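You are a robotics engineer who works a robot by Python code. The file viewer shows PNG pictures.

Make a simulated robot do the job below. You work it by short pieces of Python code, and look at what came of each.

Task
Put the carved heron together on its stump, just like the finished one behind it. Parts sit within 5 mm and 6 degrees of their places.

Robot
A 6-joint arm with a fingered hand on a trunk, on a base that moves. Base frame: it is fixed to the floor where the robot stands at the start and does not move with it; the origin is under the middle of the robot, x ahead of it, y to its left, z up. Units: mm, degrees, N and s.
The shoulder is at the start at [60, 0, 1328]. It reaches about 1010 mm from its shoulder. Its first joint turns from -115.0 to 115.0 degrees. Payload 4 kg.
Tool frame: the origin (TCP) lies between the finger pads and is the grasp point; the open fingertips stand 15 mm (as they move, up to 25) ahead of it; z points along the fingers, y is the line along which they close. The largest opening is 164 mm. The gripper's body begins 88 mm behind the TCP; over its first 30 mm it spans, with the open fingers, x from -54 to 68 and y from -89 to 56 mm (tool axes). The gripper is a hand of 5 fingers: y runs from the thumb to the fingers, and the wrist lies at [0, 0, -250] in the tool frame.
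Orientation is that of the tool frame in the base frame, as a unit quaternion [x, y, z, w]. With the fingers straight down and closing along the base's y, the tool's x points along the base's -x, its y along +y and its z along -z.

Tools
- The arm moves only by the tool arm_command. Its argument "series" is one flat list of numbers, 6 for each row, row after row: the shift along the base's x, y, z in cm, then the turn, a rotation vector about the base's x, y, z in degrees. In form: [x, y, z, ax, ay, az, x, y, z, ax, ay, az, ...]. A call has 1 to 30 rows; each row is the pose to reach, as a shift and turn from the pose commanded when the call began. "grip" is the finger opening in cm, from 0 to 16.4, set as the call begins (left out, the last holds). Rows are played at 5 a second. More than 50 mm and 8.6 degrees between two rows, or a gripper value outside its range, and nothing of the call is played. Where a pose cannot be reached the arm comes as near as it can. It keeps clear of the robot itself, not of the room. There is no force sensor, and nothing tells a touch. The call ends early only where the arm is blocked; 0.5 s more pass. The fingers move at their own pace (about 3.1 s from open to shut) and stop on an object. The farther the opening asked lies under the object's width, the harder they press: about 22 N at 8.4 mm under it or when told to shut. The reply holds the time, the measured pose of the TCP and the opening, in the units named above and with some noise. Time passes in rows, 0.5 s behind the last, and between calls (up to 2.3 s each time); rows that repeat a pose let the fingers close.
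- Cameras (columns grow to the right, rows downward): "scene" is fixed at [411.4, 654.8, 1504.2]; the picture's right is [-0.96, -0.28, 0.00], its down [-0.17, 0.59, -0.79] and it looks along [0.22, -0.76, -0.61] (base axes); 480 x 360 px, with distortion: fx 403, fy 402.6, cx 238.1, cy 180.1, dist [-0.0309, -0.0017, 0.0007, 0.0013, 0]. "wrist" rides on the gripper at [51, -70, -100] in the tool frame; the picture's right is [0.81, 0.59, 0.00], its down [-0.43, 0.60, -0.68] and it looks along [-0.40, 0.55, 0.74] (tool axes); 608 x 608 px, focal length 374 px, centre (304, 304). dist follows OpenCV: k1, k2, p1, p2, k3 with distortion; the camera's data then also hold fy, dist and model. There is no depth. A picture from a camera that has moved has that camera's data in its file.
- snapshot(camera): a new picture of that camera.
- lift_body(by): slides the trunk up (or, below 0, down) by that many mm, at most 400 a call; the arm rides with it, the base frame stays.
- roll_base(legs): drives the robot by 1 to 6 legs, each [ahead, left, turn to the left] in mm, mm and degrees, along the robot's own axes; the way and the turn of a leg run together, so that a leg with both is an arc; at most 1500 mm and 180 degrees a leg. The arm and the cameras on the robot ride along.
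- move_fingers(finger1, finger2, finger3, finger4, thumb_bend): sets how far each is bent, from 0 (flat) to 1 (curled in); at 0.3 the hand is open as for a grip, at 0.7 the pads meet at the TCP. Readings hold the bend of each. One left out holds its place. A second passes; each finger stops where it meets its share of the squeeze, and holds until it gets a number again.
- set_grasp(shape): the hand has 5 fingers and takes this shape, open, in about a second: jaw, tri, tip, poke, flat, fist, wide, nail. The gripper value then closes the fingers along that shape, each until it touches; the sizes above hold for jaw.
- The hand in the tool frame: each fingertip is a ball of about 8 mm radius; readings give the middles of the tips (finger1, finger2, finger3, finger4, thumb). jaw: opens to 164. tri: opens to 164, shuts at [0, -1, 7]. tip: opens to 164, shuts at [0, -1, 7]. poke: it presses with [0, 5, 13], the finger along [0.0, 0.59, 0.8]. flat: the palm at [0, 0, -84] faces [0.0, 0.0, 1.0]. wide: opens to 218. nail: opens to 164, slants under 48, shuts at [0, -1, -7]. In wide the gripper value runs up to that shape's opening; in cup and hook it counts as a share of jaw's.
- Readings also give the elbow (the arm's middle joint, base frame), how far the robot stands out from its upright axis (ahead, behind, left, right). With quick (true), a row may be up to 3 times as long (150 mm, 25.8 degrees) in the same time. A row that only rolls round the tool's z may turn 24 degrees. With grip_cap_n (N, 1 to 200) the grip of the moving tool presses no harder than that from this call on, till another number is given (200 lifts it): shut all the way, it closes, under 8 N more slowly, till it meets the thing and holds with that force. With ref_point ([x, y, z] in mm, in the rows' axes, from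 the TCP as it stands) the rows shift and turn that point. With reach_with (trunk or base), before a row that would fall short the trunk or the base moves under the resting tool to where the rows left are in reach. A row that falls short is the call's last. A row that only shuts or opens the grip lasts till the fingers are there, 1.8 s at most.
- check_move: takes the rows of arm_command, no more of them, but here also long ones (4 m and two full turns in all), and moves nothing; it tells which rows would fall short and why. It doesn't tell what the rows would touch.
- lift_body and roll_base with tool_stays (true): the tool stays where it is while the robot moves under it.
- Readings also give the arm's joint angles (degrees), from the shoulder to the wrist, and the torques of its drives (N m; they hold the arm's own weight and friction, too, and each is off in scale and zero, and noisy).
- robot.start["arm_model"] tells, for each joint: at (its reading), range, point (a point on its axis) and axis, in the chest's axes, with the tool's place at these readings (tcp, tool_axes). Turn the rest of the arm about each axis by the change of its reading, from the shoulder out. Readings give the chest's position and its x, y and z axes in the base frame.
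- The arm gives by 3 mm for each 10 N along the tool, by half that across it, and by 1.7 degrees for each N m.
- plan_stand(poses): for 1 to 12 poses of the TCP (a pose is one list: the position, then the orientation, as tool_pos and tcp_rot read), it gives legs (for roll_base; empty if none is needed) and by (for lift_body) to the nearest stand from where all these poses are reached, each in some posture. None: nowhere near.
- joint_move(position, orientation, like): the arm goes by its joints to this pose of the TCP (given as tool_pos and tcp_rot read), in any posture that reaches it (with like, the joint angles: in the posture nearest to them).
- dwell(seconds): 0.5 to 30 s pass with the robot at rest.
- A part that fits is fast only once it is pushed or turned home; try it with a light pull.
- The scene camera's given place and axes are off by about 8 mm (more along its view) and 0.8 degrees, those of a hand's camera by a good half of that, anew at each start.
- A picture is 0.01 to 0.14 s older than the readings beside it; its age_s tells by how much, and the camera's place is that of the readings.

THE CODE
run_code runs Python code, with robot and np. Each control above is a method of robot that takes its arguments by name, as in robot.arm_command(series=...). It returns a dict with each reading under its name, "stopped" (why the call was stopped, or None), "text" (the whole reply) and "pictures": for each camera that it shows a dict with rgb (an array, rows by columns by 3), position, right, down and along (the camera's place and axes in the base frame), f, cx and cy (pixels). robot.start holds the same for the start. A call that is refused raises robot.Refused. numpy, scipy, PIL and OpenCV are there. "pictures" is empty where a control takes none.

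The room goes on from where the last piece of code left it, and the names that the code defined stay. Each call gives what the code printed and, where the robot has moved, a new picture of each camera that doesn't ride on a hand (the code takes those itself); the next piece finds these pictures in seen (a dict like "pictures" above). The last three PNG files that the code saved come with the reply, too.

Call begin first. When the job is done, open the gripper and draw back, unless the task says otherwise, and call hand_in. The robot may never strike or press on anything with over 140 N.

Request:
begin()

```text
The code runs in /workdir/runs/start0.
clock: 0.0
tool_pos: [393.2, -300.5, 1127.7]
tcp_rot: [0.0, 1.0, 0.0, -0.001]
gripper_width: 164.0
shape: jaw
bend: [0.3, 0.3, 0.3, 0.3, 0.3]
fingertips: [[85.2, -27.5, 6.7], [53.3, 73.6, 7.5], [-53.0, 72.4, 6.8], [-84.9, -28.2, 7.8], [0.1, -90.0, 6.9]]
joint angles: [42.0, 18.2, 0.0, 119.5, 0.0, 42.4, -132.0]
joint torques: [-0.96, -23.02, -1.73, -5.24, 0.01, 0.07, -0.07]
elbow: [167.6, -98.6, 1653.7]
trunk travel left (down, up): [-856.0, 134.0]
robot x, y, heading: [2.1, 1.2, 0.1]
stands out: [491.0, 308.0, 308.0, 399.0]
chest position: [2.1, 0.2, 1327.3]
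chest axes: [[1.0, 0.0, -0.0008], [0.0, 1.0, 0.0002], [0.0008, -0.0002, 1.0]]
at 0 s; pictures: scene
```

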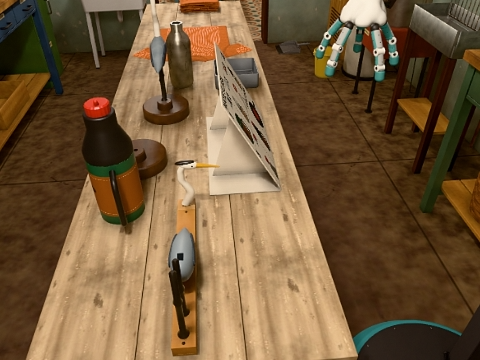

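```python
from PIL import Image
import json
print({k:(v if k not in('pictures','text') else None) for k,v in robot.start.items()})
s=robot.snapshot(camera='scene'); 
p=s['pictures']['scene']
print({k:v for k,v in p.items() if k!='rgb'})
Image.fromarray(p['rgb']).resize((1440,1080),Image.LANCZOS).save('s0.png')
w=robot.snapshot(camera='wrist')['pictures']['wrist']
print({k:v for k,v in w.items() if k!='rgb'})
Image.fromarray(w['rgb']).save('w0.png')
```

```text
{'stopped': None, 'text': None, 'clock': 0.0, 'tool_pos': [393.2, -300.5, 1127.7], 'tcp_rot': [0.0, 1.0, 0.0, -0.001], 'gripper_width': 164.0, 'shape': 'jaw', 'bend': [0.3, 0.3, 0.3, 0.3, 0.3], 'fingertips': [[85.2, -27.5, 6.7], [53.3, 73.6, 7.5], [-53.0, 72.4, 6.8], [-84.9, -28.2, 7.8], [0.1, -90.0, 6.9]], 'joint angles': [42.0, 18.2, 0.0, 119.5, 0.0, 42.4, -132.0], 'joint torques': [-0.96, -23.02, -1.73, -5.24, 0.01, 0.07, -0.07], 'elbow': [167.6, -98.6, 1653.7], 'trunk travel left (down, up)': [-856.0, 134.0], 'robot x, y, heading': [2.1, 1.2, 0.1], 'stands out': [491.0, 308.0, 308.0, 399.0], 'chest position': [2.1, 0.2, 1327.3], 'chest axes': [[1.0, 0.0, -0.0008], [0.0, 1.0, 0.0002], [0.0008, -0.0002, 1.0]], 'pictures': None, 'arm_model': {'at': [42.01, 18.17, 0.0, 119.46, -0.01, 42.37, -132.01], 'range': [[-112.0, 112.0], [-18.0, 155.0], [0.0, 0.0], [2.0, 147.0], [-164.0, 164.0], [-81.0, 81.0], [-172.0, 172.0]], 'point': [[59.0, 0.2, -99.6], [58.9, 0.3, 0.4], [83.3, -21.8, 101.0], [167.8, -98.1, 323.5], [254.1, -175.7, 254.3], [391.9, -299.7, 51.4], [391.9, -299.7, -18.6]], 'axis': [[0.0008, -0.0002, -1.0], [0.6693, 0.743, 0.0004], [0.0, 0.0, 0.0], [0.6693, 0.743, 0.0004], [0.5014, -0.4512, -0.7383], [0.6692, 0.7431, 0.0003], [0.0007, -0.0003, -1.0]], 'slides': [False, False, False, False, False, False, False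], 'tcp': [392.1, -299.8, -198.7], 'tool_axes': [[-1.0, -0.0001, -0.0007], [-0.0001, 1.0, -0.0003], [0.0007, -0.0003, -1.0]]}}
{'position': array([ 411.4,  654.8, 1504.2]), 'right': array([-0.9611, -0.2763,  0.    ]), 'down': array([-0.1692,  0.5888, -0.7904]), 'along': array([ 0.2184, -0.7596, -0.6126]), 'f': 403.0, 'cx': 238.1, 'cy': 180.1, 'fy': 402.6, 'dist': array([-0.0309, -0.0017,  0.0007,  0.0013,  0.    ]), 'model': 'radial', 'age_s': 0.097}
{'position': array([ 343.3, -370.5, 1227.2]), 'right': array([-0.8094,  0.5873,  0.003 ]), 'down': array([0.4344, 0.5951, 0.6761]), 'along': array([ 0.3954,  0.5485, -0.7368]), 'f': 374.5, 'cx': 304.0, 'cy': 304.0, 'age_s': 0.093}
at 0 s; pictures: s0.png, w0.png
```

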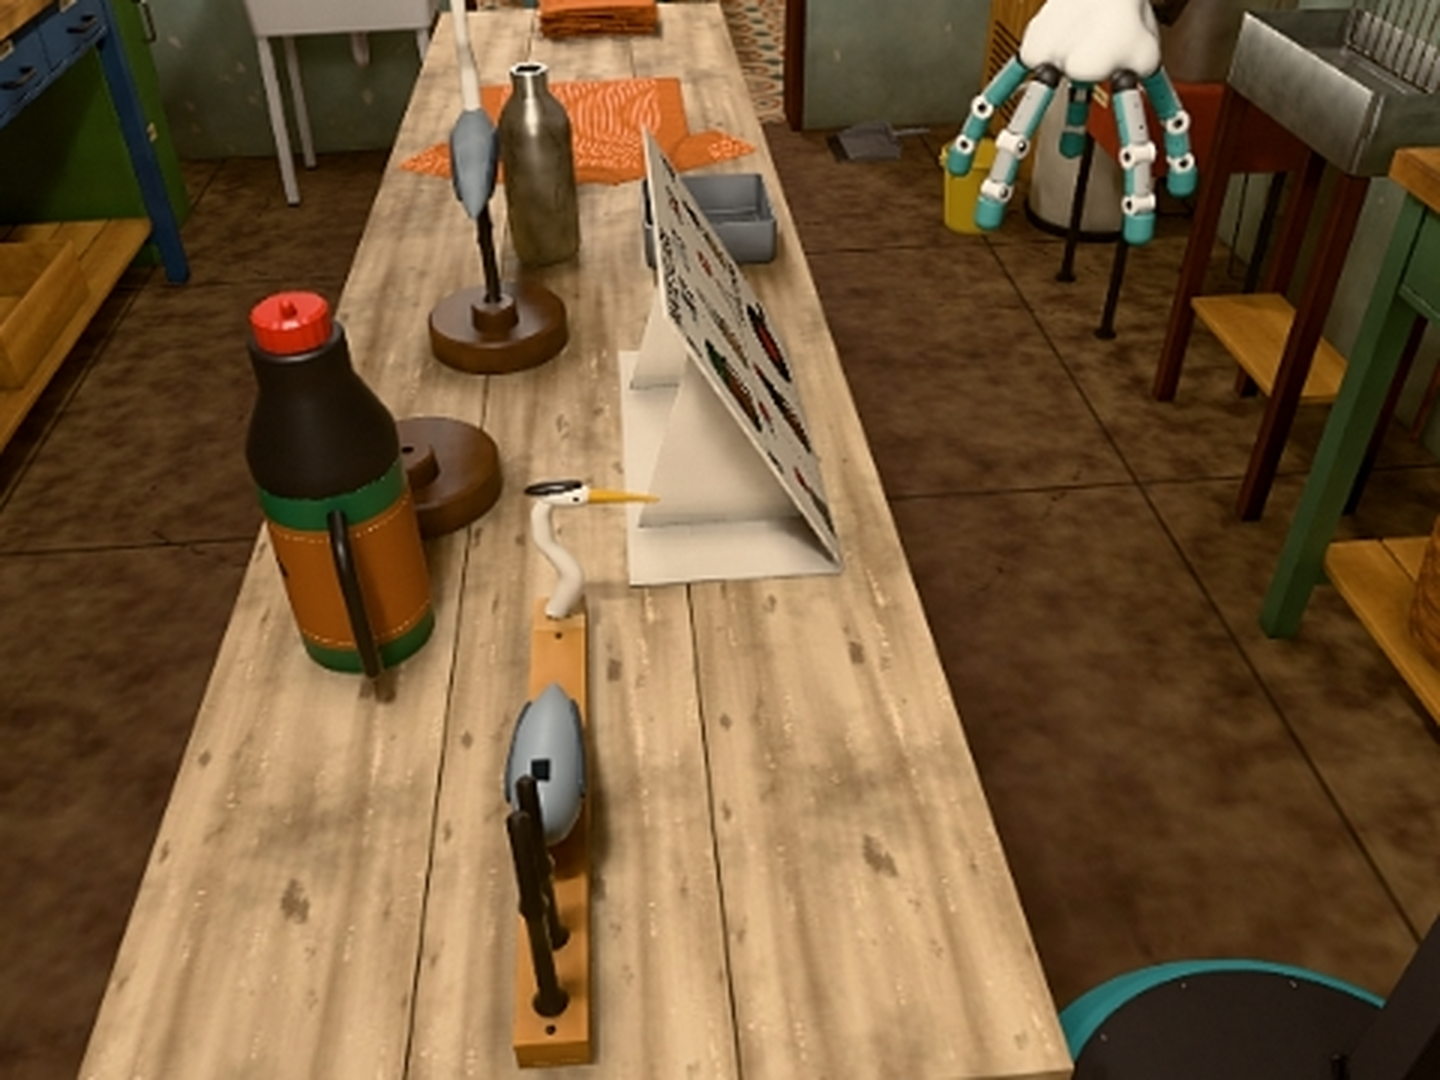

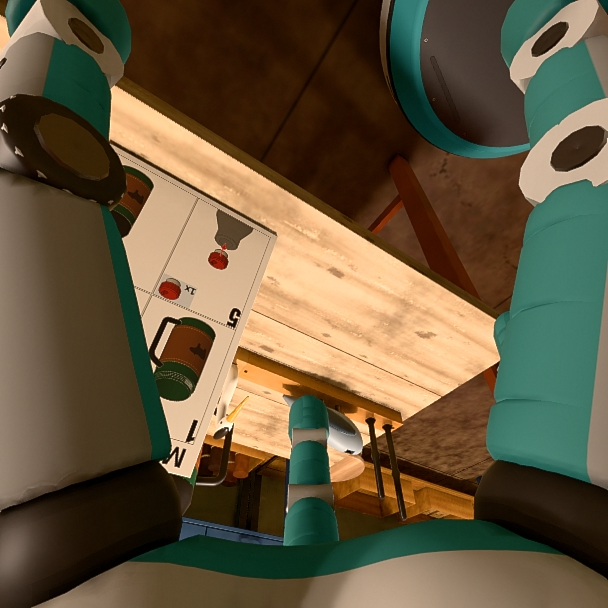

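```python
import cv2
from scipy.spatial.transform import Rotation as R
def ray(p,u,v):
    f=p['f']; fy=p.get('fy',f)
    if 'dist' in p:
        K=np.array([[f,0,p['cx']],[0,fy,p['cy']],[0,0,1]])
        x,y=cv2.undistortPoints(np.array([[[u,v]]],float),K,np.array(p['dist']))[0,0]
    else: x,y=(u-p['cx'])/f,(v-p['cy'])/fy
    d=x*np.array(p['right'])+y*np.array(p['down'])+np.array(p['along'])
    return np.array(p['position'],float),d/np.linalg.norm(d)
def proj(p,X):
    X=np.atleast_2d(X)-np.array(p['position'])
    x=X@np.array(p['right']);y=X@np.array(p['down']);z=X@np.array(p['along'])
    x=x/z;y=y/z
    if 'dist' in p:
        k1,k2,p1,p2,k3=p['dist'];r2=x*x+y*y;c=1+k1*r2+k2*r2*r2+k3*r2**3
        x,y=x*c+2*p1*x*y+p2*(r2+2*x*x),y*c+p1*(r2+2*y*y)+2*p2*x*y
    return np.c_[p['cx']+p['f']*x,p['cy']+p.get('fy',p['f'])*y]
def onz(p,u,v,z):
    o,d=ray(p,u,v);return o+d*(z-o[2])/d[2]
def tri(obs):
    A=np.zeros((3,3));b=np.zeros(3);rs=[ray(*o) for o in obs]
    for o,d in rs:
        M=np.eye(3)-np.outer(d,d);A+=M;b+=M@o
    X=np.linalg.solve(A,b)
    return X,[round(float(np.linalg.norm(np.cross(X-o,d))),1) for o,d in rs]
np.set_printoptions(precision=1,suppress=True)
S0=p;W0=w
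print(tri([(S0,591/3,1060/3),(W0,403,423)]))
print(tri([(S0,840/3,570/3),(W0,276,234)]))
print(tri([(S0,517/3,815/3),(W0,404,519)]))
print(tri([(S0,527/3,778/3),(W0,382,497)]))
print(tri([(S0,658/3,497/3),(W0,250,396)]))
def crop(p,x0,y0,x1,y1,name,sc=4):
    im=Image.fromarray(p['rgb'][y0:y1,x0:x1]); im=im.resize(((x1-x0)*sc,(y1-y0)*sc),Image.BICUBIC); im.save(name)
crop(W0,180,330,440,540,'c1.png')
crop(S0,120,0,220,190,'c2.png',6)
crop(S0,130,140,240,360,'c3.png',6)
```

```text
(array([586.8, 315.8, 826.2]), [2.0, 2.0])
(array([ 529. , -183.3,  816.6]), [6.9, 6.9])
(array([ 618.6,  293.7, 1008.1]), [3.6, 3.6])
(array([633.5, 250. , 983. ]), [4.4, 4.4])
(array([658.7, -67.9, 947.6]), [8.7, 8.7])
at 0 s; pictures: c1.png, c2.png, c3.png
```

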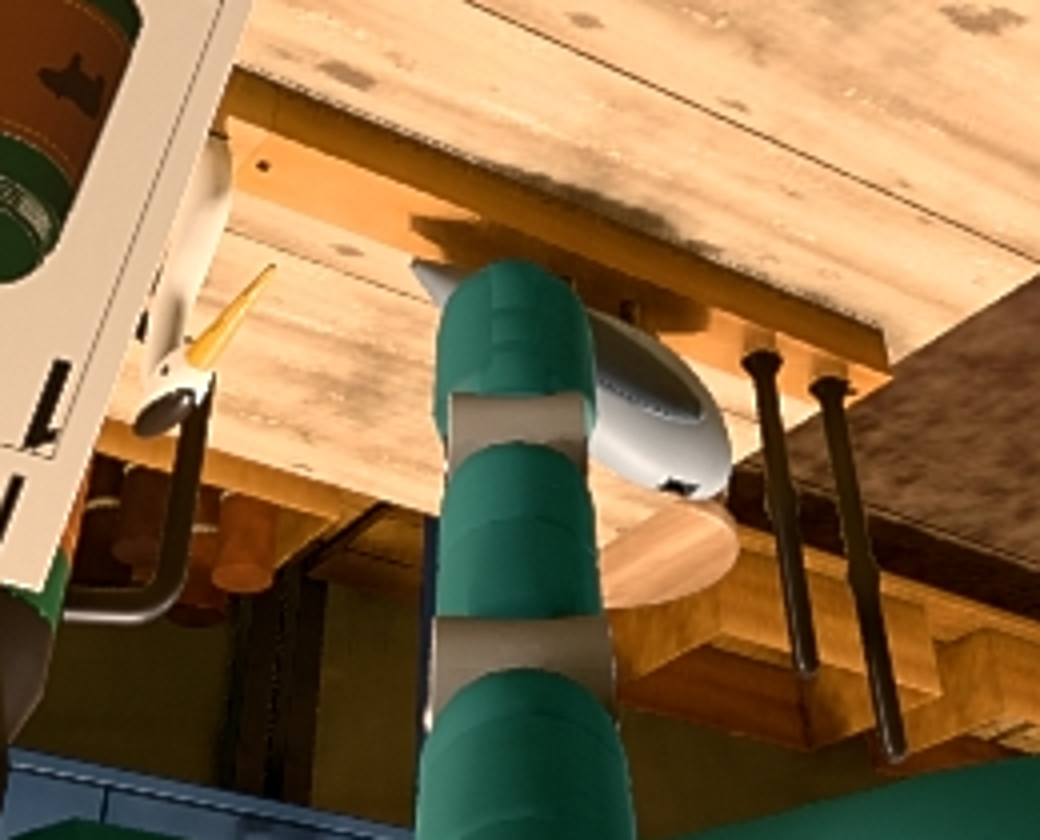

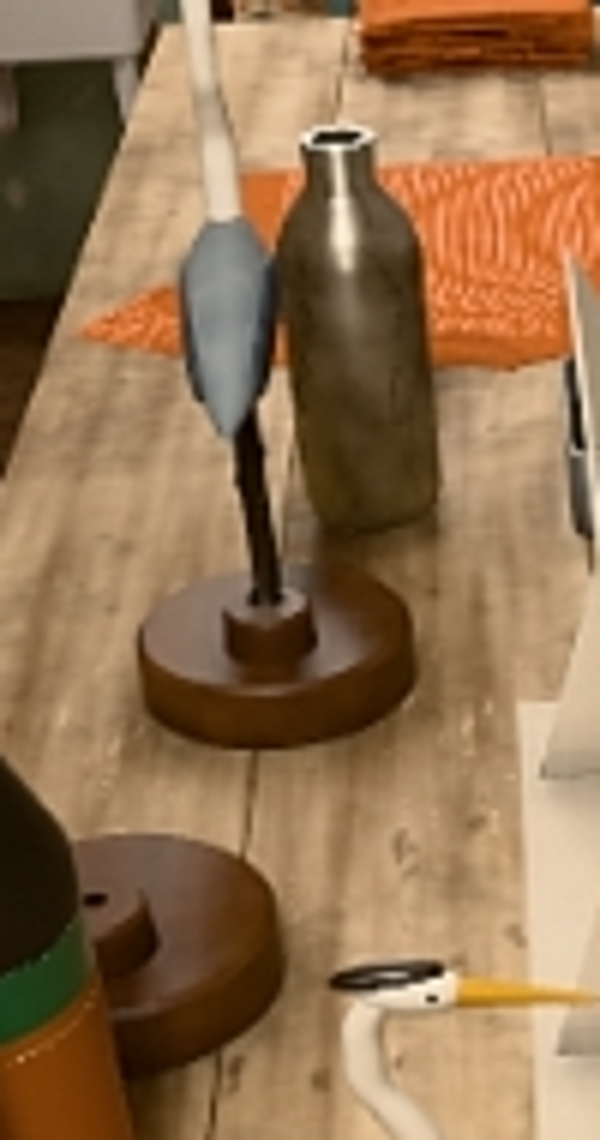

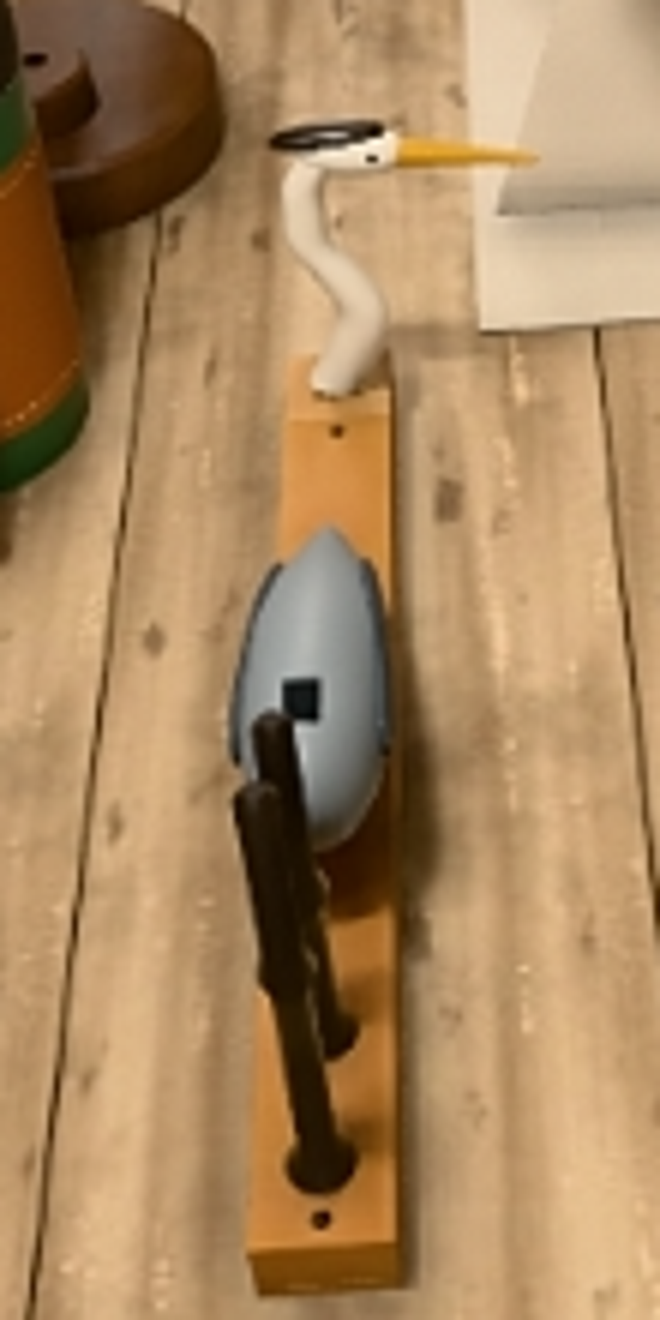

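```python
Z=818
for n,(u,v,z) in dict(rackend=(555,1063,Z),leg1=(549,1003,Z+20),leg2=(556,937,Z+20),neck=(558,612,Z+25),stump=(430,470,Z+30),stumphole=(408,450,Z+50),model=(497,318,Z+30),flask=(368,630,Z),bottle=(545,250,Z),signA=(840,570,Z),signB=(630,585,Z),signC=(620,352,Z),tabA=(1070,1075,Z),tabB=(720,5,Z),tabC=(80,1078,Z),tabD=(440,15,Z),tray=(710,255,Z)).items():
    print(n,onz(S0,u/3,v/3,z))
```

```text
rackend [606.8 320.1 818. ]
leg1 [618.9 295.2 838. ]
leg2 [632. 251. 838.]
neck [745.  -35.8 843. ]
stump [ 938.4 -189.5  848. ]
stumphole [ 958.  -188.7  868. ]
model [1006.1 -496.1  848. ]
flask [904.1   4.5 818. ]
bottle [1052.6 -748.1  818. ]
signA [ 535.5 -185.4  818. ]
signB [ 709.9 -113.4  818. ]
signC [ 860.2 -509.4  818. ]
tabA [310.7 243.2 818. ]
tabB [ 1176.4 -2049.3   818. ]
tabC [874.8 410.2 818. ]
tabD [ 1736.7 -1811.7   818. ]
tray [ 833.9 -793.5  818. ]
at 0 s; pictures: none, as the robot has not moved
```

```python
from scipy.spatial.transform import Slerp
CMD={'p':np.array([393.2,-300.5,1127.7]),'R':R.from_quat([0,1,0,0])}
LAST={}
def show(r,keys=('clock','stopped','tool_pos','tcp_rot','gripper_width','joint angles')):
    LAST.update(r); print({k:r.get(k) for k in keys})
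def snap(name=None,cam='wrist'):
    r=robot.snapshot(camera=cam); p=r['pictures'][cam]; p['tool_pos']=r.get('tool_pos'); p['tcp_rot']=r.get('tcp_rot')
    if name: Image.fromarray(p['rgb']).save(name+'.png'); PICS[name]=p
    return p
PICS={}
r=robot.move_fingers(finger1=0.0,finger2=0.0,finger3=0.0,finger4=0.0,thumb_bend=0.0); show(r); print(r['fingertips'])
a=snap('w1'); print(a['tool_pos'],a['tcp_rot'])
for z in (1000,1050,1100,1150,1200): print(z,onz(S0,474/3,160/3,z),onz(S0,645/3,127/3,z),onz(S0,665/3,310/3,z),onz(S0,290/3,310/3,z))
```

```text
{'clock': 2.0, 'stopped': None, 'tool_pos': [392.6, -300.3, 1128.1], 'tcp_rot': [0.0, 1.0, 0.0, -0.001], 'gripper_width': 123.2, 'joint angles': [42.0, 18.1, 0.0, 119.5, 0.0, 42.5, -132.0]}
[[111.0, -36.2, -10.5], [68.5, 94.9, -10.2], [-69.3, 94.7, -10.5], [-111.0, -37.2, -10.1], [0.8, -119.7, -13.4]]
None None
1000 [1057.4 -584.8 1000. ] [ 902.6 -744.6 1000. ] [ 728.2 -285.3 1000. ] [1057.4 -193.1 1000. ]
1050 [ 993.3 -461.9 1050. ] [ 853.9 -605.8 1050. ] [ 696.7 -192.1 1050. ] [ 993.4 -109.  1050. ]
1100 [ 929.3 -339.  1100. ] [ 805.2 -467.1 1100. ] [ 665.3  -98.9 1100. ] [ 929.3  -24.9 1100. ]
1150 [ 865.2 -216.  1150. ] [ 756.4 -328.3 1150. ] [ 633.9   -5.6 1150. ] [ 865.2   59.1 1150. ]
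1200 [ 801.1  -93.1 1200. ] [ 707.7 -189.5 1200. ] [ 602.5   87.6 1200. ] [ 801.2  143.2 1200. ]
at 2 s; pictures: scene, w1.png
```

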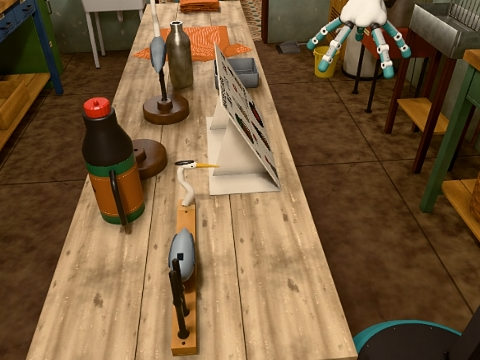

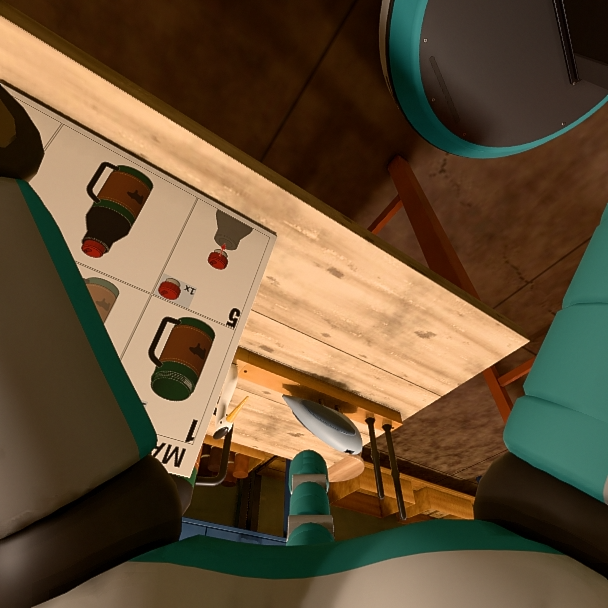

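```python
from scipy.optimize import least_squares
AM=robot.start['arm_model']
IDX=[0,1,3,4,5,6]
def fk(q,pts=False):
    Rm=np.eye(3);t=np.zeros(3);P=[]
    for i in range(7):
        P.append(Rm@np.array(AM['point'][i])+t)
        if i==2: continue
        a=np.array(AM['axis'][i]);a=a/np.linalg.norm(a);c=np.array(AM['point'][i])
        Ri=R.from_rotvec(a*np.radians(q[i]-AM['at'][i])).as_matrix()
        t=Rm@(c-Ri@c)+t;Rm=Rm@Ri
    pos=Rm@np.array(AM['tcp'])+t; Rt=Rm@np.array(AM['tool_axes']).T
    return (pos,Rt,P) if pts else (pos,Rt)
def chest():
    return np.array(LAST['chest position']),np.array(LAST['chest axes']).T
LO=np.array([AM['range'][i][0] for i in IDX]);HI=np.array([AM['range'][i][1] for i in IDX])
def ik(p,Rt,q0=None,ch=None):
    c,Rc=ch if ch is not None else chest()
    pl=Rc.T@(np.array(p)-c);Rl=Rc.T@Rt.as_matrix()
    q0=np.array(LAST['joint angles'] if q0 is None else q0,float)
    def f(x):
        q=np.zeros(7);q[IDX]=x;a,b=fk(q)
        return np.r_[a-pl,300*R.from_matrix(b@Rl.T).as_rotvec()]
    s=least_squares(f,np.clip(q0[IDX],LO+.1,HI-.1),bounds=(LO,HI),max_nfev=60)
    q=np.zeros(7);q[IDX]=s.x
    return q,float(np.linalg.norm(s.fun))
def ikall(p,Rt,ch=None):
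    out=[]
    for q5,q6 in ((0,40),(0,-40),(90,40),(-90,40),(90,-40),(-90,-40)):
        for q7 in(-100,100):
            q,e=ik(p,Rt,[0,40,0,90,q5,q6,q7],ch)
            if e<1 and not any(np.abs(q-o).max()<2 for o in out): out.append(q)
    return out
# camera mount, from the start picture
R0=R.from_quat([0,1,0,-0.001])
CAMP=np.array([51,-70,-100.]); 
Mc=np.array([[0.81,0.59,0],[-0.43,0.60,-0.68],[-0.40,0.55,0.74]]).T
U,_,Vt=np.linalg.svd(Mc);Mc=U@Vt
def viewpose(C,T,roll):
    C=np.array(C,float);a=np.array(T,float)-C;a/=np.linalg.norm(a)
    r=np.cross(a,[0,0,1.]);r/=np.linalg.norm(r);d=np.cross(a,r)
    Rc=np.c_[r,d,a]@R.from_euler('z',roll,degrees=True).as_matrix()
    Rt=R.from_matrix(Rc@Mc.T); return C-Rt.apply(CAMP),Rt
def rows_to(p,Rt,step=40,ang=7.5,p0=None,R0=None):
    p0=CMD['p'] if p0 is None else p0; R0=CMD['R'] if R0 is None else R0
    dp=np.array(p,float)-p0; rv=(Rt*R0.inv()).as_rotvec(degrees=True)
    n=max(1,int(np.ceil(max(np.linalg.norm(dp)/step,np.linalg.norm(rv)/ang))))
    return [(p0+dp*k/n,R.from_rotvec(rv*k/n,degrees=True)*R0) for k in range(1,n+1)]
def play(poses,quiet=False,**kw):
    for i in range(0,len(poses),30):
        ch=poses[i:i+30];ser=[]
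        for p,Rt in ch: ser+=list((p-CMD['p'])/10)+list((Rt*CMD['R'].inv()).as_rotvec(degrees=True))
        r=robot.arm_command(series=[float(x) for x in ser],**kw); LAST.update(r)
        CMD['p'],CMD['R']=ch[-1][0].copy(),ch[-1][1]
        err=np.array(r['tool_pos'])-CMD['p'];ea=(R.from_quat(r['tcp_rot'])*CMD['R'].inv()).as_rotvec(degrees=True)
        if r['stopped'] or np.linalg.norm(err)>8:
            print('!!',r['text']); 
            if r['stopped']: CMD['p']=np.array(r['tool_pos']);CMD['R']=R.from_quat(r['tcp_rot'])
            return r
    if not quiet: print('t',r['clock'],'pos',r['tool_pos'],'err',err,ea,'w',r['gripper_width'],'q',r['joint angles'])
    return r
def go(p=None,Rt=None,step=40,ang=7.5,hold=0,**kw):
    p=CMD['p'] if p is None else np.array(p,float); Rt=CMD['R'] if Rt is None else Rt
    ps=rows_to(p,Rt,step,ang); return play(ps+[ps[-1]]*hold,**kw)
def jgo(p,Rt,like=None):
    kw={} if like is None else {'like':[float(x) for x in like]}
    r=robot.joint_move(position=[float(x) for x in p],orientation=[float(x) for x in Rt.as_quat()],**kw); show(r)
    CMD['p']=np.array(p,float);CMD['R']=Rt
    if r['stopped']: print(r['text']); CMD['p']=np.array(r['tool_pos']);CMD['R']=R.from_quat(r['tcp_rot'])
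    return r
print(fk(LAST['joint angles']))
for roll in range(0,360,45):
    p_,Rt=viewpose([420,60,1130],[670,160,900],roll)
    print(roll,p_,np.round(Rt.apply([0,0,1]),2).tolist(),ikall(p_,Rt))
```

```text
(array([ 391.7, -299.3, -198.4]), array([[-1.,  0., -0.],
       [ 0.,  1.,  0.],
       [ 0.,  0., -1.]]))
0 [ 515.7   98.3 1047.1] [0.93, 0.37, 0.04] []
45 [ 516.1   95.4 1046.3] [0.99, -0.12, -0.11] []
90 [ 514.8   93.7 1044.1] [0.77, -0.42, -0.48] [array([ -37.2,   41.8,    0. ,  134.7, -112.2,   59.9,   20.2]), array([ -37.2,   41.7,    0. ,  134.7,   67.8,  -60. , -159.8])]
135 [ 512.7   94.  1042. ] [0.41, -0.35, -0.84] [array([-27.4,  29.8,   0. , 128.6, -76. ,  31. ,   7.8]), array([ -27.4,   29.8,    0. ,  128.6,  103.8,  -31. , -172. ])]
180 [ 511.    96.4 1041.1] [0.11, 0.05, -0.99] [array([-11.3,  27.6,   0. , 122.9,   3.5,  22.7, -49.6])]
225 [ 510.6   99.2 1042. ] [0.05, 0.54, -0.84] [array([  4.7,  33.6,   0. , 120.7,  56.7,  40.3, -79.3]), array([   4.7,   33.6,    0. ,  120.8, -123.3,  -40.3,  100.7])]
270 [ 511.9  101.  1044.1] [0.27, 0.84, -0.48] [array([ 15.8,  44.8,   0. , 123.1,  85.5,  61.8, -82.2]), array([ 15.8,  44.8,   0. , 123.2, -94.5, -61.8,  97.8])]
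315 [ 514.   100.6 1046.2] [0.63, 0.77, -0.11] []
at 2 s; pictures: none, as the robot has not moved
```

```python
p_,Rt=viewpose([420,60,1130],[670,160,900],180)
go([400,60,1140],Rt); go(p_,Rt)
def snap(name=None,cam='wrist',rot=True):
    r=robot.snapshot(camera=cam); p=r['pictures'][cam]; p['cmd']=(CMD['p'].copy(),CMD['R']); p['tool']=(np.array(LAST['tool_pos']),R.from_quat(LAST['tcp_rot']))
    if name: Image.fromarray(p['rgb']).save(name+'.png'); PICS[name]=p
    return p
a=snap('w2')
```

```text
t 4.6 pos [399.9, 61.0, 1140.8] err [-0.1  1.   0.8] [-0.1 -0.  -0.1] w 123.2 q [-8.9, -1.1, 0.0, 142.5, 3.1, 32.0, -51.2]
t 6.5 pos [511.1, 97.9, 1041.1] err [0.1 1.5 0. ] [0.1 0.1 0. ] w 123.2 q [-11.2, 27.3, 0.0, 123.2, 3.8, 22.8, -49.8]
at 7 s; pictures: scene, w2.png
```

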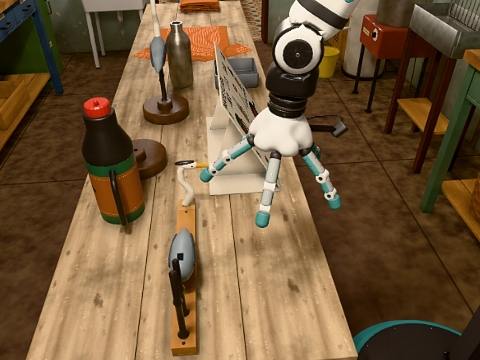

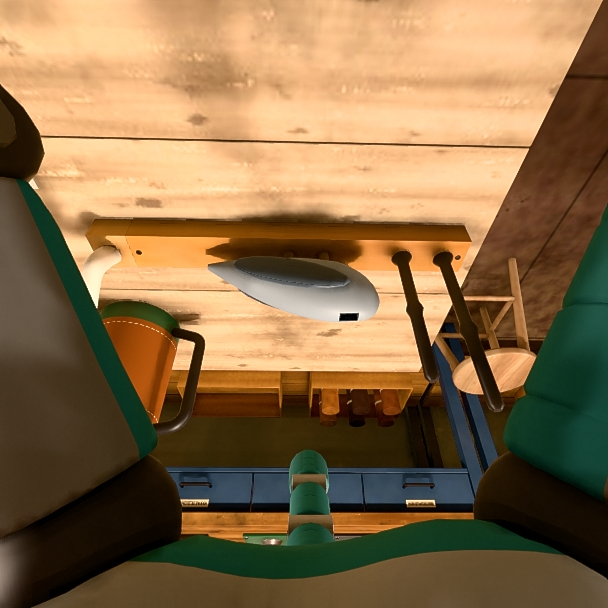

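```python
def vgo(C,T,roll=180,check=False,**kw):
    p_,Rt=viewpose(C,T,roll)
    q,e=ik(p_,Rt); print('tcp',p_,'q',q,'e',round(e,1))
    if check or e>2: return None
    return go(p_,Rt,**kw)
def upright(name,sc=2,box=None):
    p=PICS[name]; im=Image.fromarray(p['rgb'])
    im=im.rotate(180).resize((608*sc,608*sc),Image.BICUBIC); im.save(name+'_u.png')
vgo([420,130,990],[650,215,920],check=True)
vgo([450,130,990],[650,215,920],check=True)
vgo([450,130,1010],[650,215,920],check=True)
vgo([450,130,1050],[650,215,920],check=True)
```

```text
tcp [538.3 173.7 949.9] q [-19.5  43.9   0.  126.7  -1.5 -22.1 -35.2] e 0.0
tcp [564.7 178.7 945.7] q [-18.1  45.6   0.  120.9  -9.3 -16.2 -31.3] e 0.0
tcp [561.  177.2 955.7] q [-18.3  43.4   0.  119.7 -15.3  -8.2 -25.1] e 0.0
tcp [552.6 173.6 978.7] q [-18.5  39.7   0.  117.1  12.1   6.9 -52.3] e 0.0
at 7 s; pictures: none, as the robot has not moved
```

```python
OBS={'leg1':([619,295,838],[619,295,1012],8),'leg2':([632,251,838],[632,251,990],8),'body':([650,200,905],[700,70,870],35),
'neck':([745,-36,843],[745,-36,965],22),'beak':([760,-30,960],[670,-65,955],10),'flask':([904,4,818],[904,4,1060],70),'handle':([880,95,850],[880,95,1000],12),
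'model':([1006,-496,818],[1006,-496,1230],90),'bottle':([1052,-748,818],[1052,-748,1050],50),
'sign_top':([690,-150,1040],[835,-550,1040],10),'sign_near':([535,-185,818],[690,-150,1040],10),'sign_back':([710,-113,818],[690,-150,1040],10)}
def segd(P,a,b):
    a=np.array(a,float);b=np.array(b,float);t=np.clip((P-a)@(b-a)/((b-a)@(b-a)+1e-9),0,1);return np.linalg.norm(P-a-t[:,None]*(b-a),axis=1)
def handpts(tips=None):
    tips=np.array(LAST['fingertips'] if tips is None else tips,float);P=[];rad=[]
    for t,ang in zip(tips,(-18,54,126,198,270)):
        b=np.array([45*np.cos(np.radians(ang)),45*np.sin(np.radians(ang)),-100])
        for s in np.linspace(0,1,6): P.append(b+(t-b)*s);rad.append(13)
    for z in(-110,-150,-200,-250): P.append([0,0,z]);rad.append(58)
    P.append([51,-70,-100]);rad.append(25);P.append([65,-90,-125]);rad.append(25)
    return np.array(P,float),np.array(rad,float)
def clear(p,Rt,tips=None,skip=()):
    P,rad=handpts(tips);P=Rt.apply(P)+p
    d={k:(segd(P,a,b)-rad-r).min() for k,(a,b,r) in OBS.items() if k not in skip}
    d['table']=(P[:,2]-rad-818).min()
    k=min(d,key=d.get);return k,round(float(d[k]))
def pathclear(p,Rt,**kw):
    return min((clear(a,b,**kw) for a,b in rows_to(p,Rt,15,3)),key=lambda x:x[1])
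def vgo(C,T,roll=180,check=False,minc=20,**kw):
    p_,Rt=viewpose(C,T,roll)
    q,e=ik(p_,Rt); c=pathclear(p_,Rt); print('tcp',p_,'q',q,'e',round(e,1),c)
    if check or e>2 or c[1]<minc: print('not moved'); return None
    return go(p_,Rt,**kw)
if vgo([410,130,970],[650,215,920]): snap('w3'); upright('w3')
```

```text
tcp [531.6 173.  940.6] q [-20.1  46.6   0.  128.9   0.3 -31.9 -35.7] e 0.0 ('leg2', 38)
!! clock: 7.4
tool_pos: [519.2, 127.4, 1004.7]
tcp_rot: [0.283, 0.947, 0.092, 0.124]
gripper_width: 123.1
shape: fingers
bend: [0.08, 0.03, 0.02, 0.08, 0.0]
fingertips: [[110.2, -36.7, -9.8], [68.5, 94.9, -10.2], [-69.3, 94.7, -10.5], [-111.0, -37.2, -10.1], [-0.1, -118.2, -13.2]]
joint angles: [-14.3, 31.6, 0.0, 127.6, 28.9, 3.5, -71.0]
joint torques: [-1.44, -25.13, -1.58, -3.24, 0.1, -0.09, -0.12]
elbow: [270.6, 54.5, 1607.1]
out of reach, approached as far as the arm can: row 2 (row 2: the arm can't take that pose from this posture; short by 16.0 mm and 4.0 degrees)
joints allow a turn about the tool's z of: [260.0, -110.0]
trunk travel left (down, up): [-856.0, 134.0]
robot x, y, heading: [2.1, 1.2, 0.1]
stands out: [633.0, 308.0, 308.0, 308.0]
chest position: [1.4, 2.3, 1328.4]
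chest axes: [[1.0, -0.0001, -0.0013], [0.0001, 1.0, -0.0013], [0.0013, 0.0013, 1.0]]
at 7 s; pictures: scene, w3.png, w3_u.png
```

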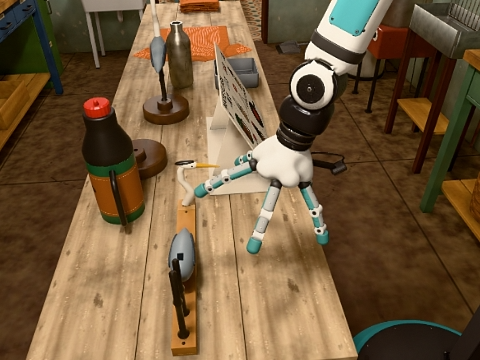

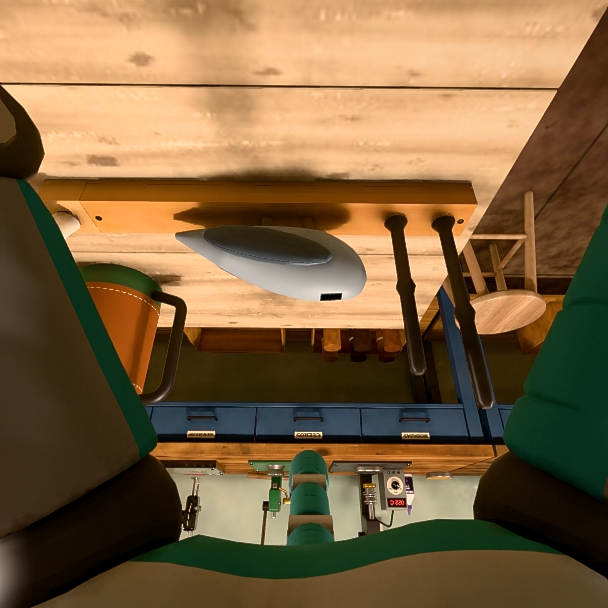

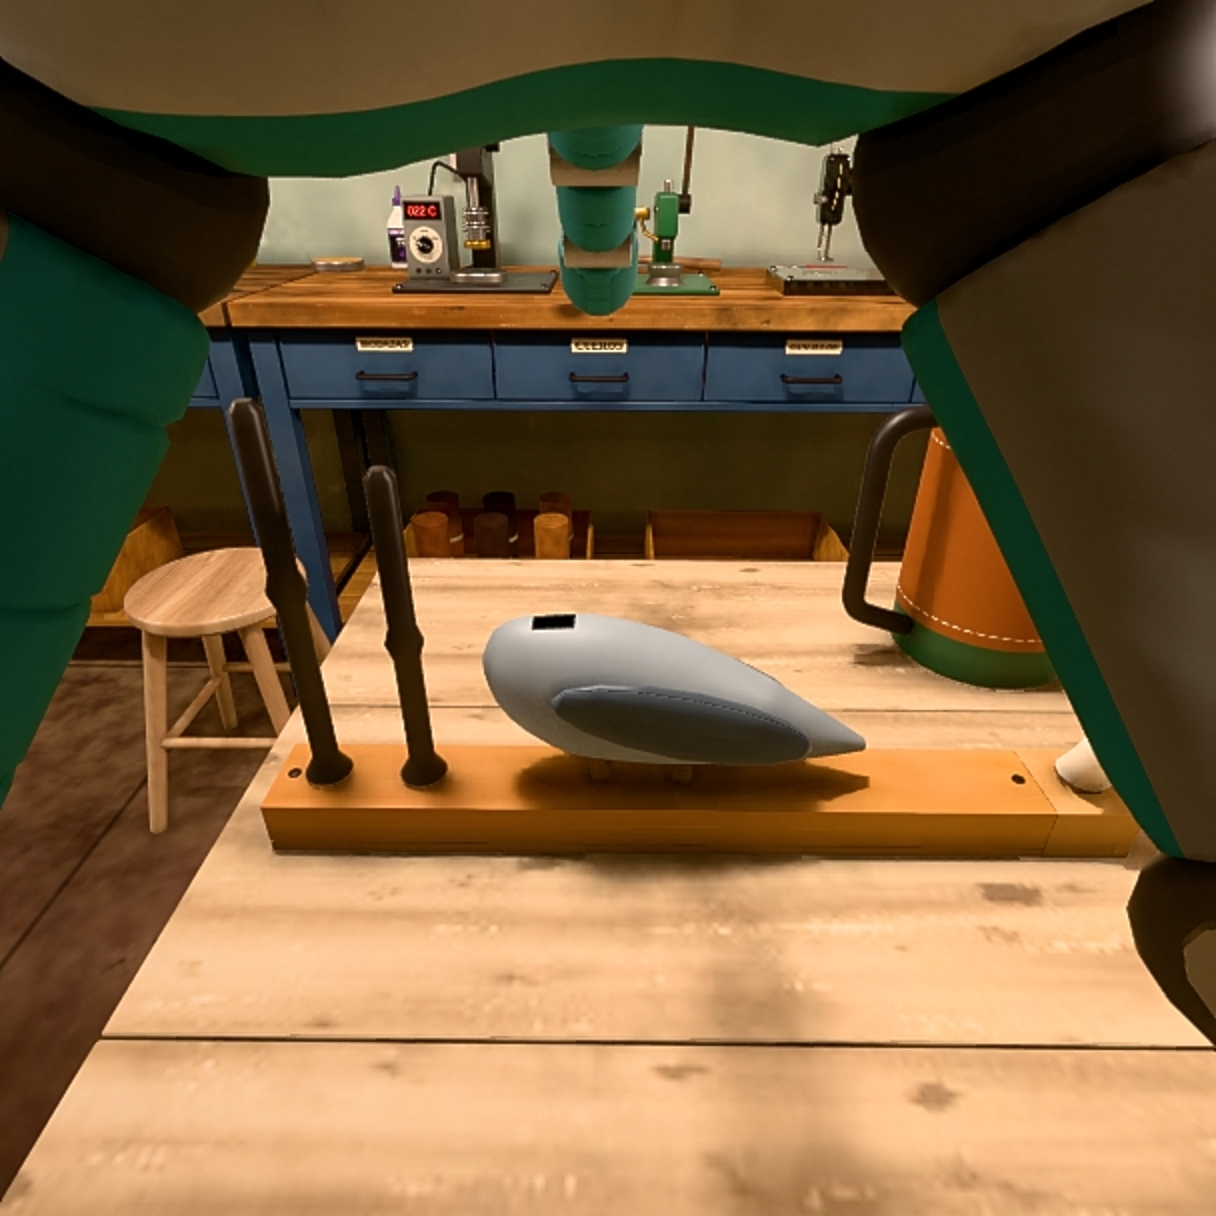

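```python
def fkb(q):
    c,Rc=chest();a,b=fk(q);return c+Rc@a,R.from_matrix(Rc@b)
def jclear(q1,q0=None,**kw):
    q0=np.array(LAST['joint angles'] if q0 is None else q0)
    return min((clear(*fkb(q0+(q1-q0)*s),**kw) for s in np.linspace(0,1,30)),key=lambda x:x[1])
def sync():
    CMD['p']=np.array(LAST['tool_pos']);CMD['R']=R.from_quat(LAST['tcp_rot'])
def jmove(p,Rt,q0=None,minc=20,check=False,**kw):
    q,e=ik(p,Rt,q0);c=jclear(q,**kw);print('tcp',np.array(p),'q',q,'e',round(e,1),c)
    if check or e>2 or c[1]<minc: print('not moved');return None
    return jgo(p,Rt,q)
sync()
p_,Rt=viewpose([410,130,970],[650,215,920],180)
if jmove(p_,Rt,[-20,46,0,129,0,-32,-35]): snap('w4'); upright('w4')
```

```text
tcp [531.6 173.  940.6] q [-20.   46.6   0.  128.9   0.3 -31.9 -35.7] e 0.0 ('leg2', 38)
{'clock': 9.0, 'stopped': None, 'tool_pos': [530.5, 175.2, 940.8], 'tcp_rot': [0.281, 0.908, 0.184, 0.249], 'gripper_width': 123.1, 'joint angles': [-20.4, 46.2, 0.0, 129.2, 1.2, -31.6, -36.4]}
at 9 s; pictures: scene, w4.png, w4_u.png
```

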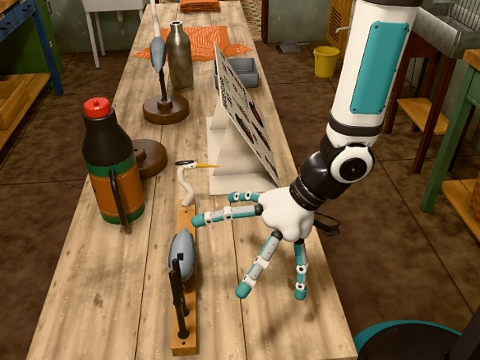

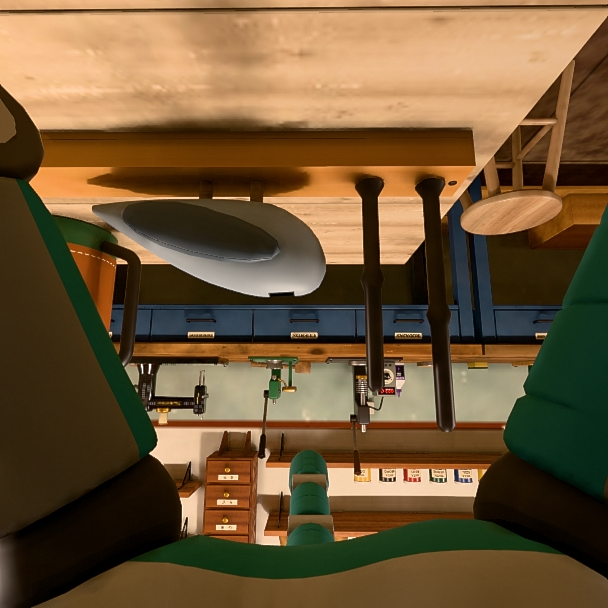

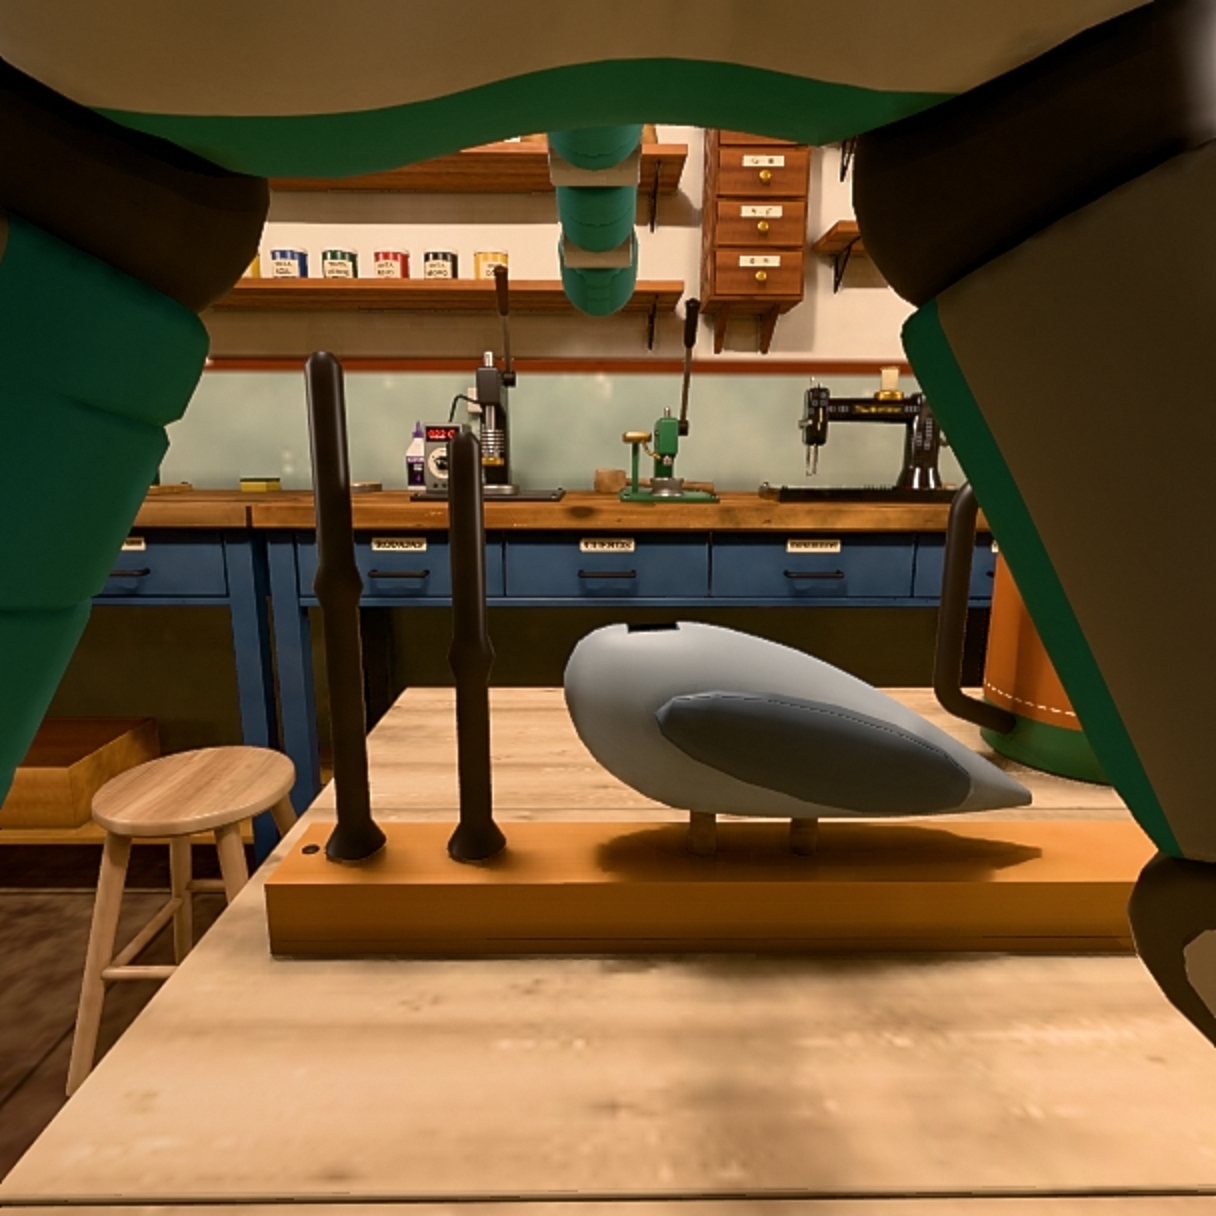

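```python
p_,Rt=viewpose([430,60,1200],[670,160,880],180)
jmove(p_,Rt,[-11,27,0,123,3,23,-50],minc=15); snap('w5')
for C,T in (([620,-300,1270],[980,-350,950]),([640,-330,1250],[1000,-490,1000]),([700,-200,1300],[955,-190,850])):
  for roll in (0,90,135,180,225,270):
    p_,Rt=viewpose(C,T,roll); print(roll,p_,clear(p_,Rt),ikall(p_,Rt))
```

```text
tcp [ 504.1   90.9 1094.9] q [-11.6  24.4   0.  116.2  -0.7  42.8 -46.4] e 0.0 ('leg2', 38)
{'clock': 11.7, 'stopped': None, 'tool_pos': [504.2, 91.9, 1094.8], 'tcp_rot': [0.274, 0.961, -0.017, -0.024], 'gripper_width': 123.1, 'joint angles': [-11.7, 24.1, 0.0, 116.5, -0.7, 42.6, -46.1]}
0 [ 720.9 -314.  1185.6] ('sign_top', 21) [array([ 34.3,  49. ,   0. , 105.8, -28.3, -68.8, 155.8]), array([ 34.3,  49.1,   0. , 105.8, 151.7,  68.8, -24.2])]
90 [ 717.8 -317.6 1182.6] ('sign_top', 61) [array([  13.7,   39.8,    0. ,   97.2, -100.8,   38.9,  -26.8]), array([ 13.7,  39.8,   0. ,  97.2,  79.1, -38.9, 153.2])]
135 [ 716.1 -316.2 1180.5] ('sign_top', 65) [array([ 17.4,  43.6,   0. ,  75.8, -36.3,  46.7, -55.6]), array([ 17.4,  43.5,   0. ,  75.8, 143.7, -46.7, 124.4])]
180 [ 715.7 -313.3 1179.6] ('model', 139) [array([ 26.4,  52.8,   0. ,  54.3,   2.3,  67.2, -55.2])]
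225 [ 716.8 -310.6 1180.5] ('sign_top', 109) [array([ 36.1,  58.8,   0. ,  48.8,  33.5,  76.2, -41.1]), array([  36.1,   58.8,    0. ,   48.8, -146.5,  -76.2,  138.9])]
270 [ 718.8 -309.7 1182.6] ('sign_top', 75) [array([ 42.8,  56.8,   0. ,  65.8,  66.9,  71.5, -32.7]), array([  42.8,   56.8,    0. ,   65.8, -113.1,  -71.5,  147.3])]
0 [ 744.  -376.2 1182.5] ('sign_top', 8) [array([ 31.2,  57.9,   0. ,  95.4,  -7.3, -73.7, 147.5])]
90 [ 740.4 -379.  1179.2] ('sign_top', 31) [array([ 15.1,  51.4,   0. ,  80.2, -93. ,  49.9, -23.7]), array([ 15.1,  51.4,   0. ,  80.2,  87. , -49.9, 156.4])]
135 [ 739.5 -377.3 1176.8] ('sign_top', 64) [array([ 19.9,  52.2,   0. ,  63. , -40.6,  50.4, -39.3]), array([ 19.9,  52.2,   0. ,  63. , 139.4, -50.3, 140.7])]
180 [ 740.1 -374.5 1175.8] ('model', 79) [array([ 29.5,  55.8,   0. ,  50.5,   1.9,  58.8, -42.2])]
225 [ 741.8 -372.2 1176.8] ('model', 102) [array([ 39.2,  57. ,   0. ,  54.3,  40.3,  59.9, -39.3]), array([  39.2,   57. ,    0. ,   54.4, -139.7,  -59.9,  140.7])]
270 [ 743.6 -371.7 1179.1] ('sign_top', 65) [array([ 44.6,  56.7,   0. ,  70.2,  82.8,  59.3, -43. ]), array([ 44.6,  56.7,   0. ,  70.2, -97.2, -59.3, 136.9])]
0 [ 768.6 -197.3 1186.9] ('sign_top', 18) [array([ 23.9,  39.4,   0. , 106.3, -38.1, -42.7, 165.5]), array([ 23.9,  39.4,   0. , 106.3, 141.9,  42.7, -14.5])]
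90 [ 765.4 -201.4 1185. ] ('sign_top', 55) [array([  3.6,  42.2,   0. ,  85.7, -69. ,  42.9, -70. ]), array([  3.6,  42.2,   0. ,  85.7, 111. , -42.9, 110. ])]
135 [ 762.9 -200.4 1183.6] ('flask', 89) [array([  6.6,  57.4,   0. ,  49.8, -29.9,  73.9, -73.3]), array([  6.6,  57.3,   0. ,  49.8, 150.1, -73.9, 106.7])]
180 [ 761.7 -197.6 1183. ] ('flask', 105) []
225 [ 762.6 -194.8 1183.6] ('sign_top', 80) []
270 [ 765.  -193.5 1185. ] ('sign_top', 62) [array([30.7, 62.4,  0. , 49. , 51.2, 79.9, -5.5])]
at 12 s; pictures: scene, w5.png
```

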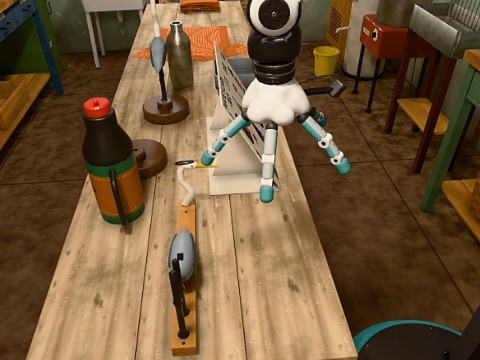

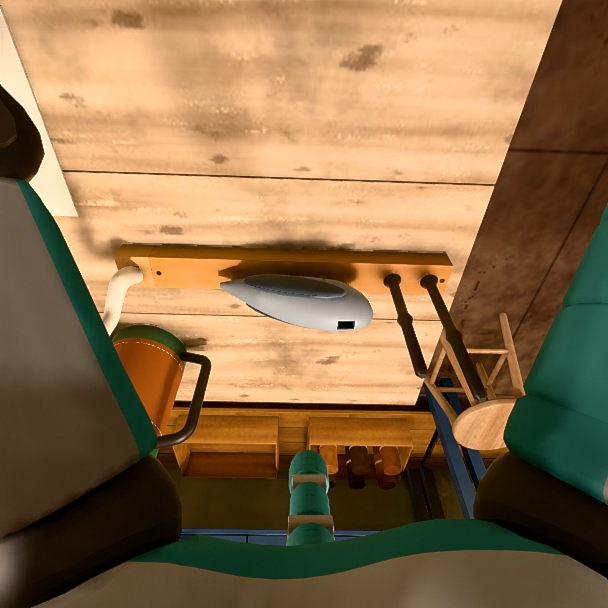

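```python
go([520,60,1200])
p_,Rt=viewpose([620,-300,1270],[980,-350,950],180)
if jmove(p_,Rt,[26,53,0,54,2,67,-55],minc=40): snap('w6'); upright('w6')
```

```text
t 13.4 pos [518.7, 58.6, 1198.2] err [-1.3 -1.4 -1.8] [ 0.1 -0.1 -0.2] w 123.1 q [-7.5, 14.7, 0.0, 111.8, -0.9, 56.7, -50.3]
tcp [ 715.7 -313.3 1179.6] q [ 26.4  52.8   0.   54.4   2.3  67.2 -55.2] e 0.0 ('flask', 132)
{'clock': 16.8, 'stopped': None, 'tool_pos': [716.8, -313.9, 1179.5], 'tcp_rot': [0.514, 0.856, 0.02, 0.045], 'gripper_width': 123.1, 'joint angles': [26.2, 52.3, 0.0, 55.0, 2.1, 67.2, -55.0]}
at 17 s; pictures: scene, w6.png, w6_u.png
```

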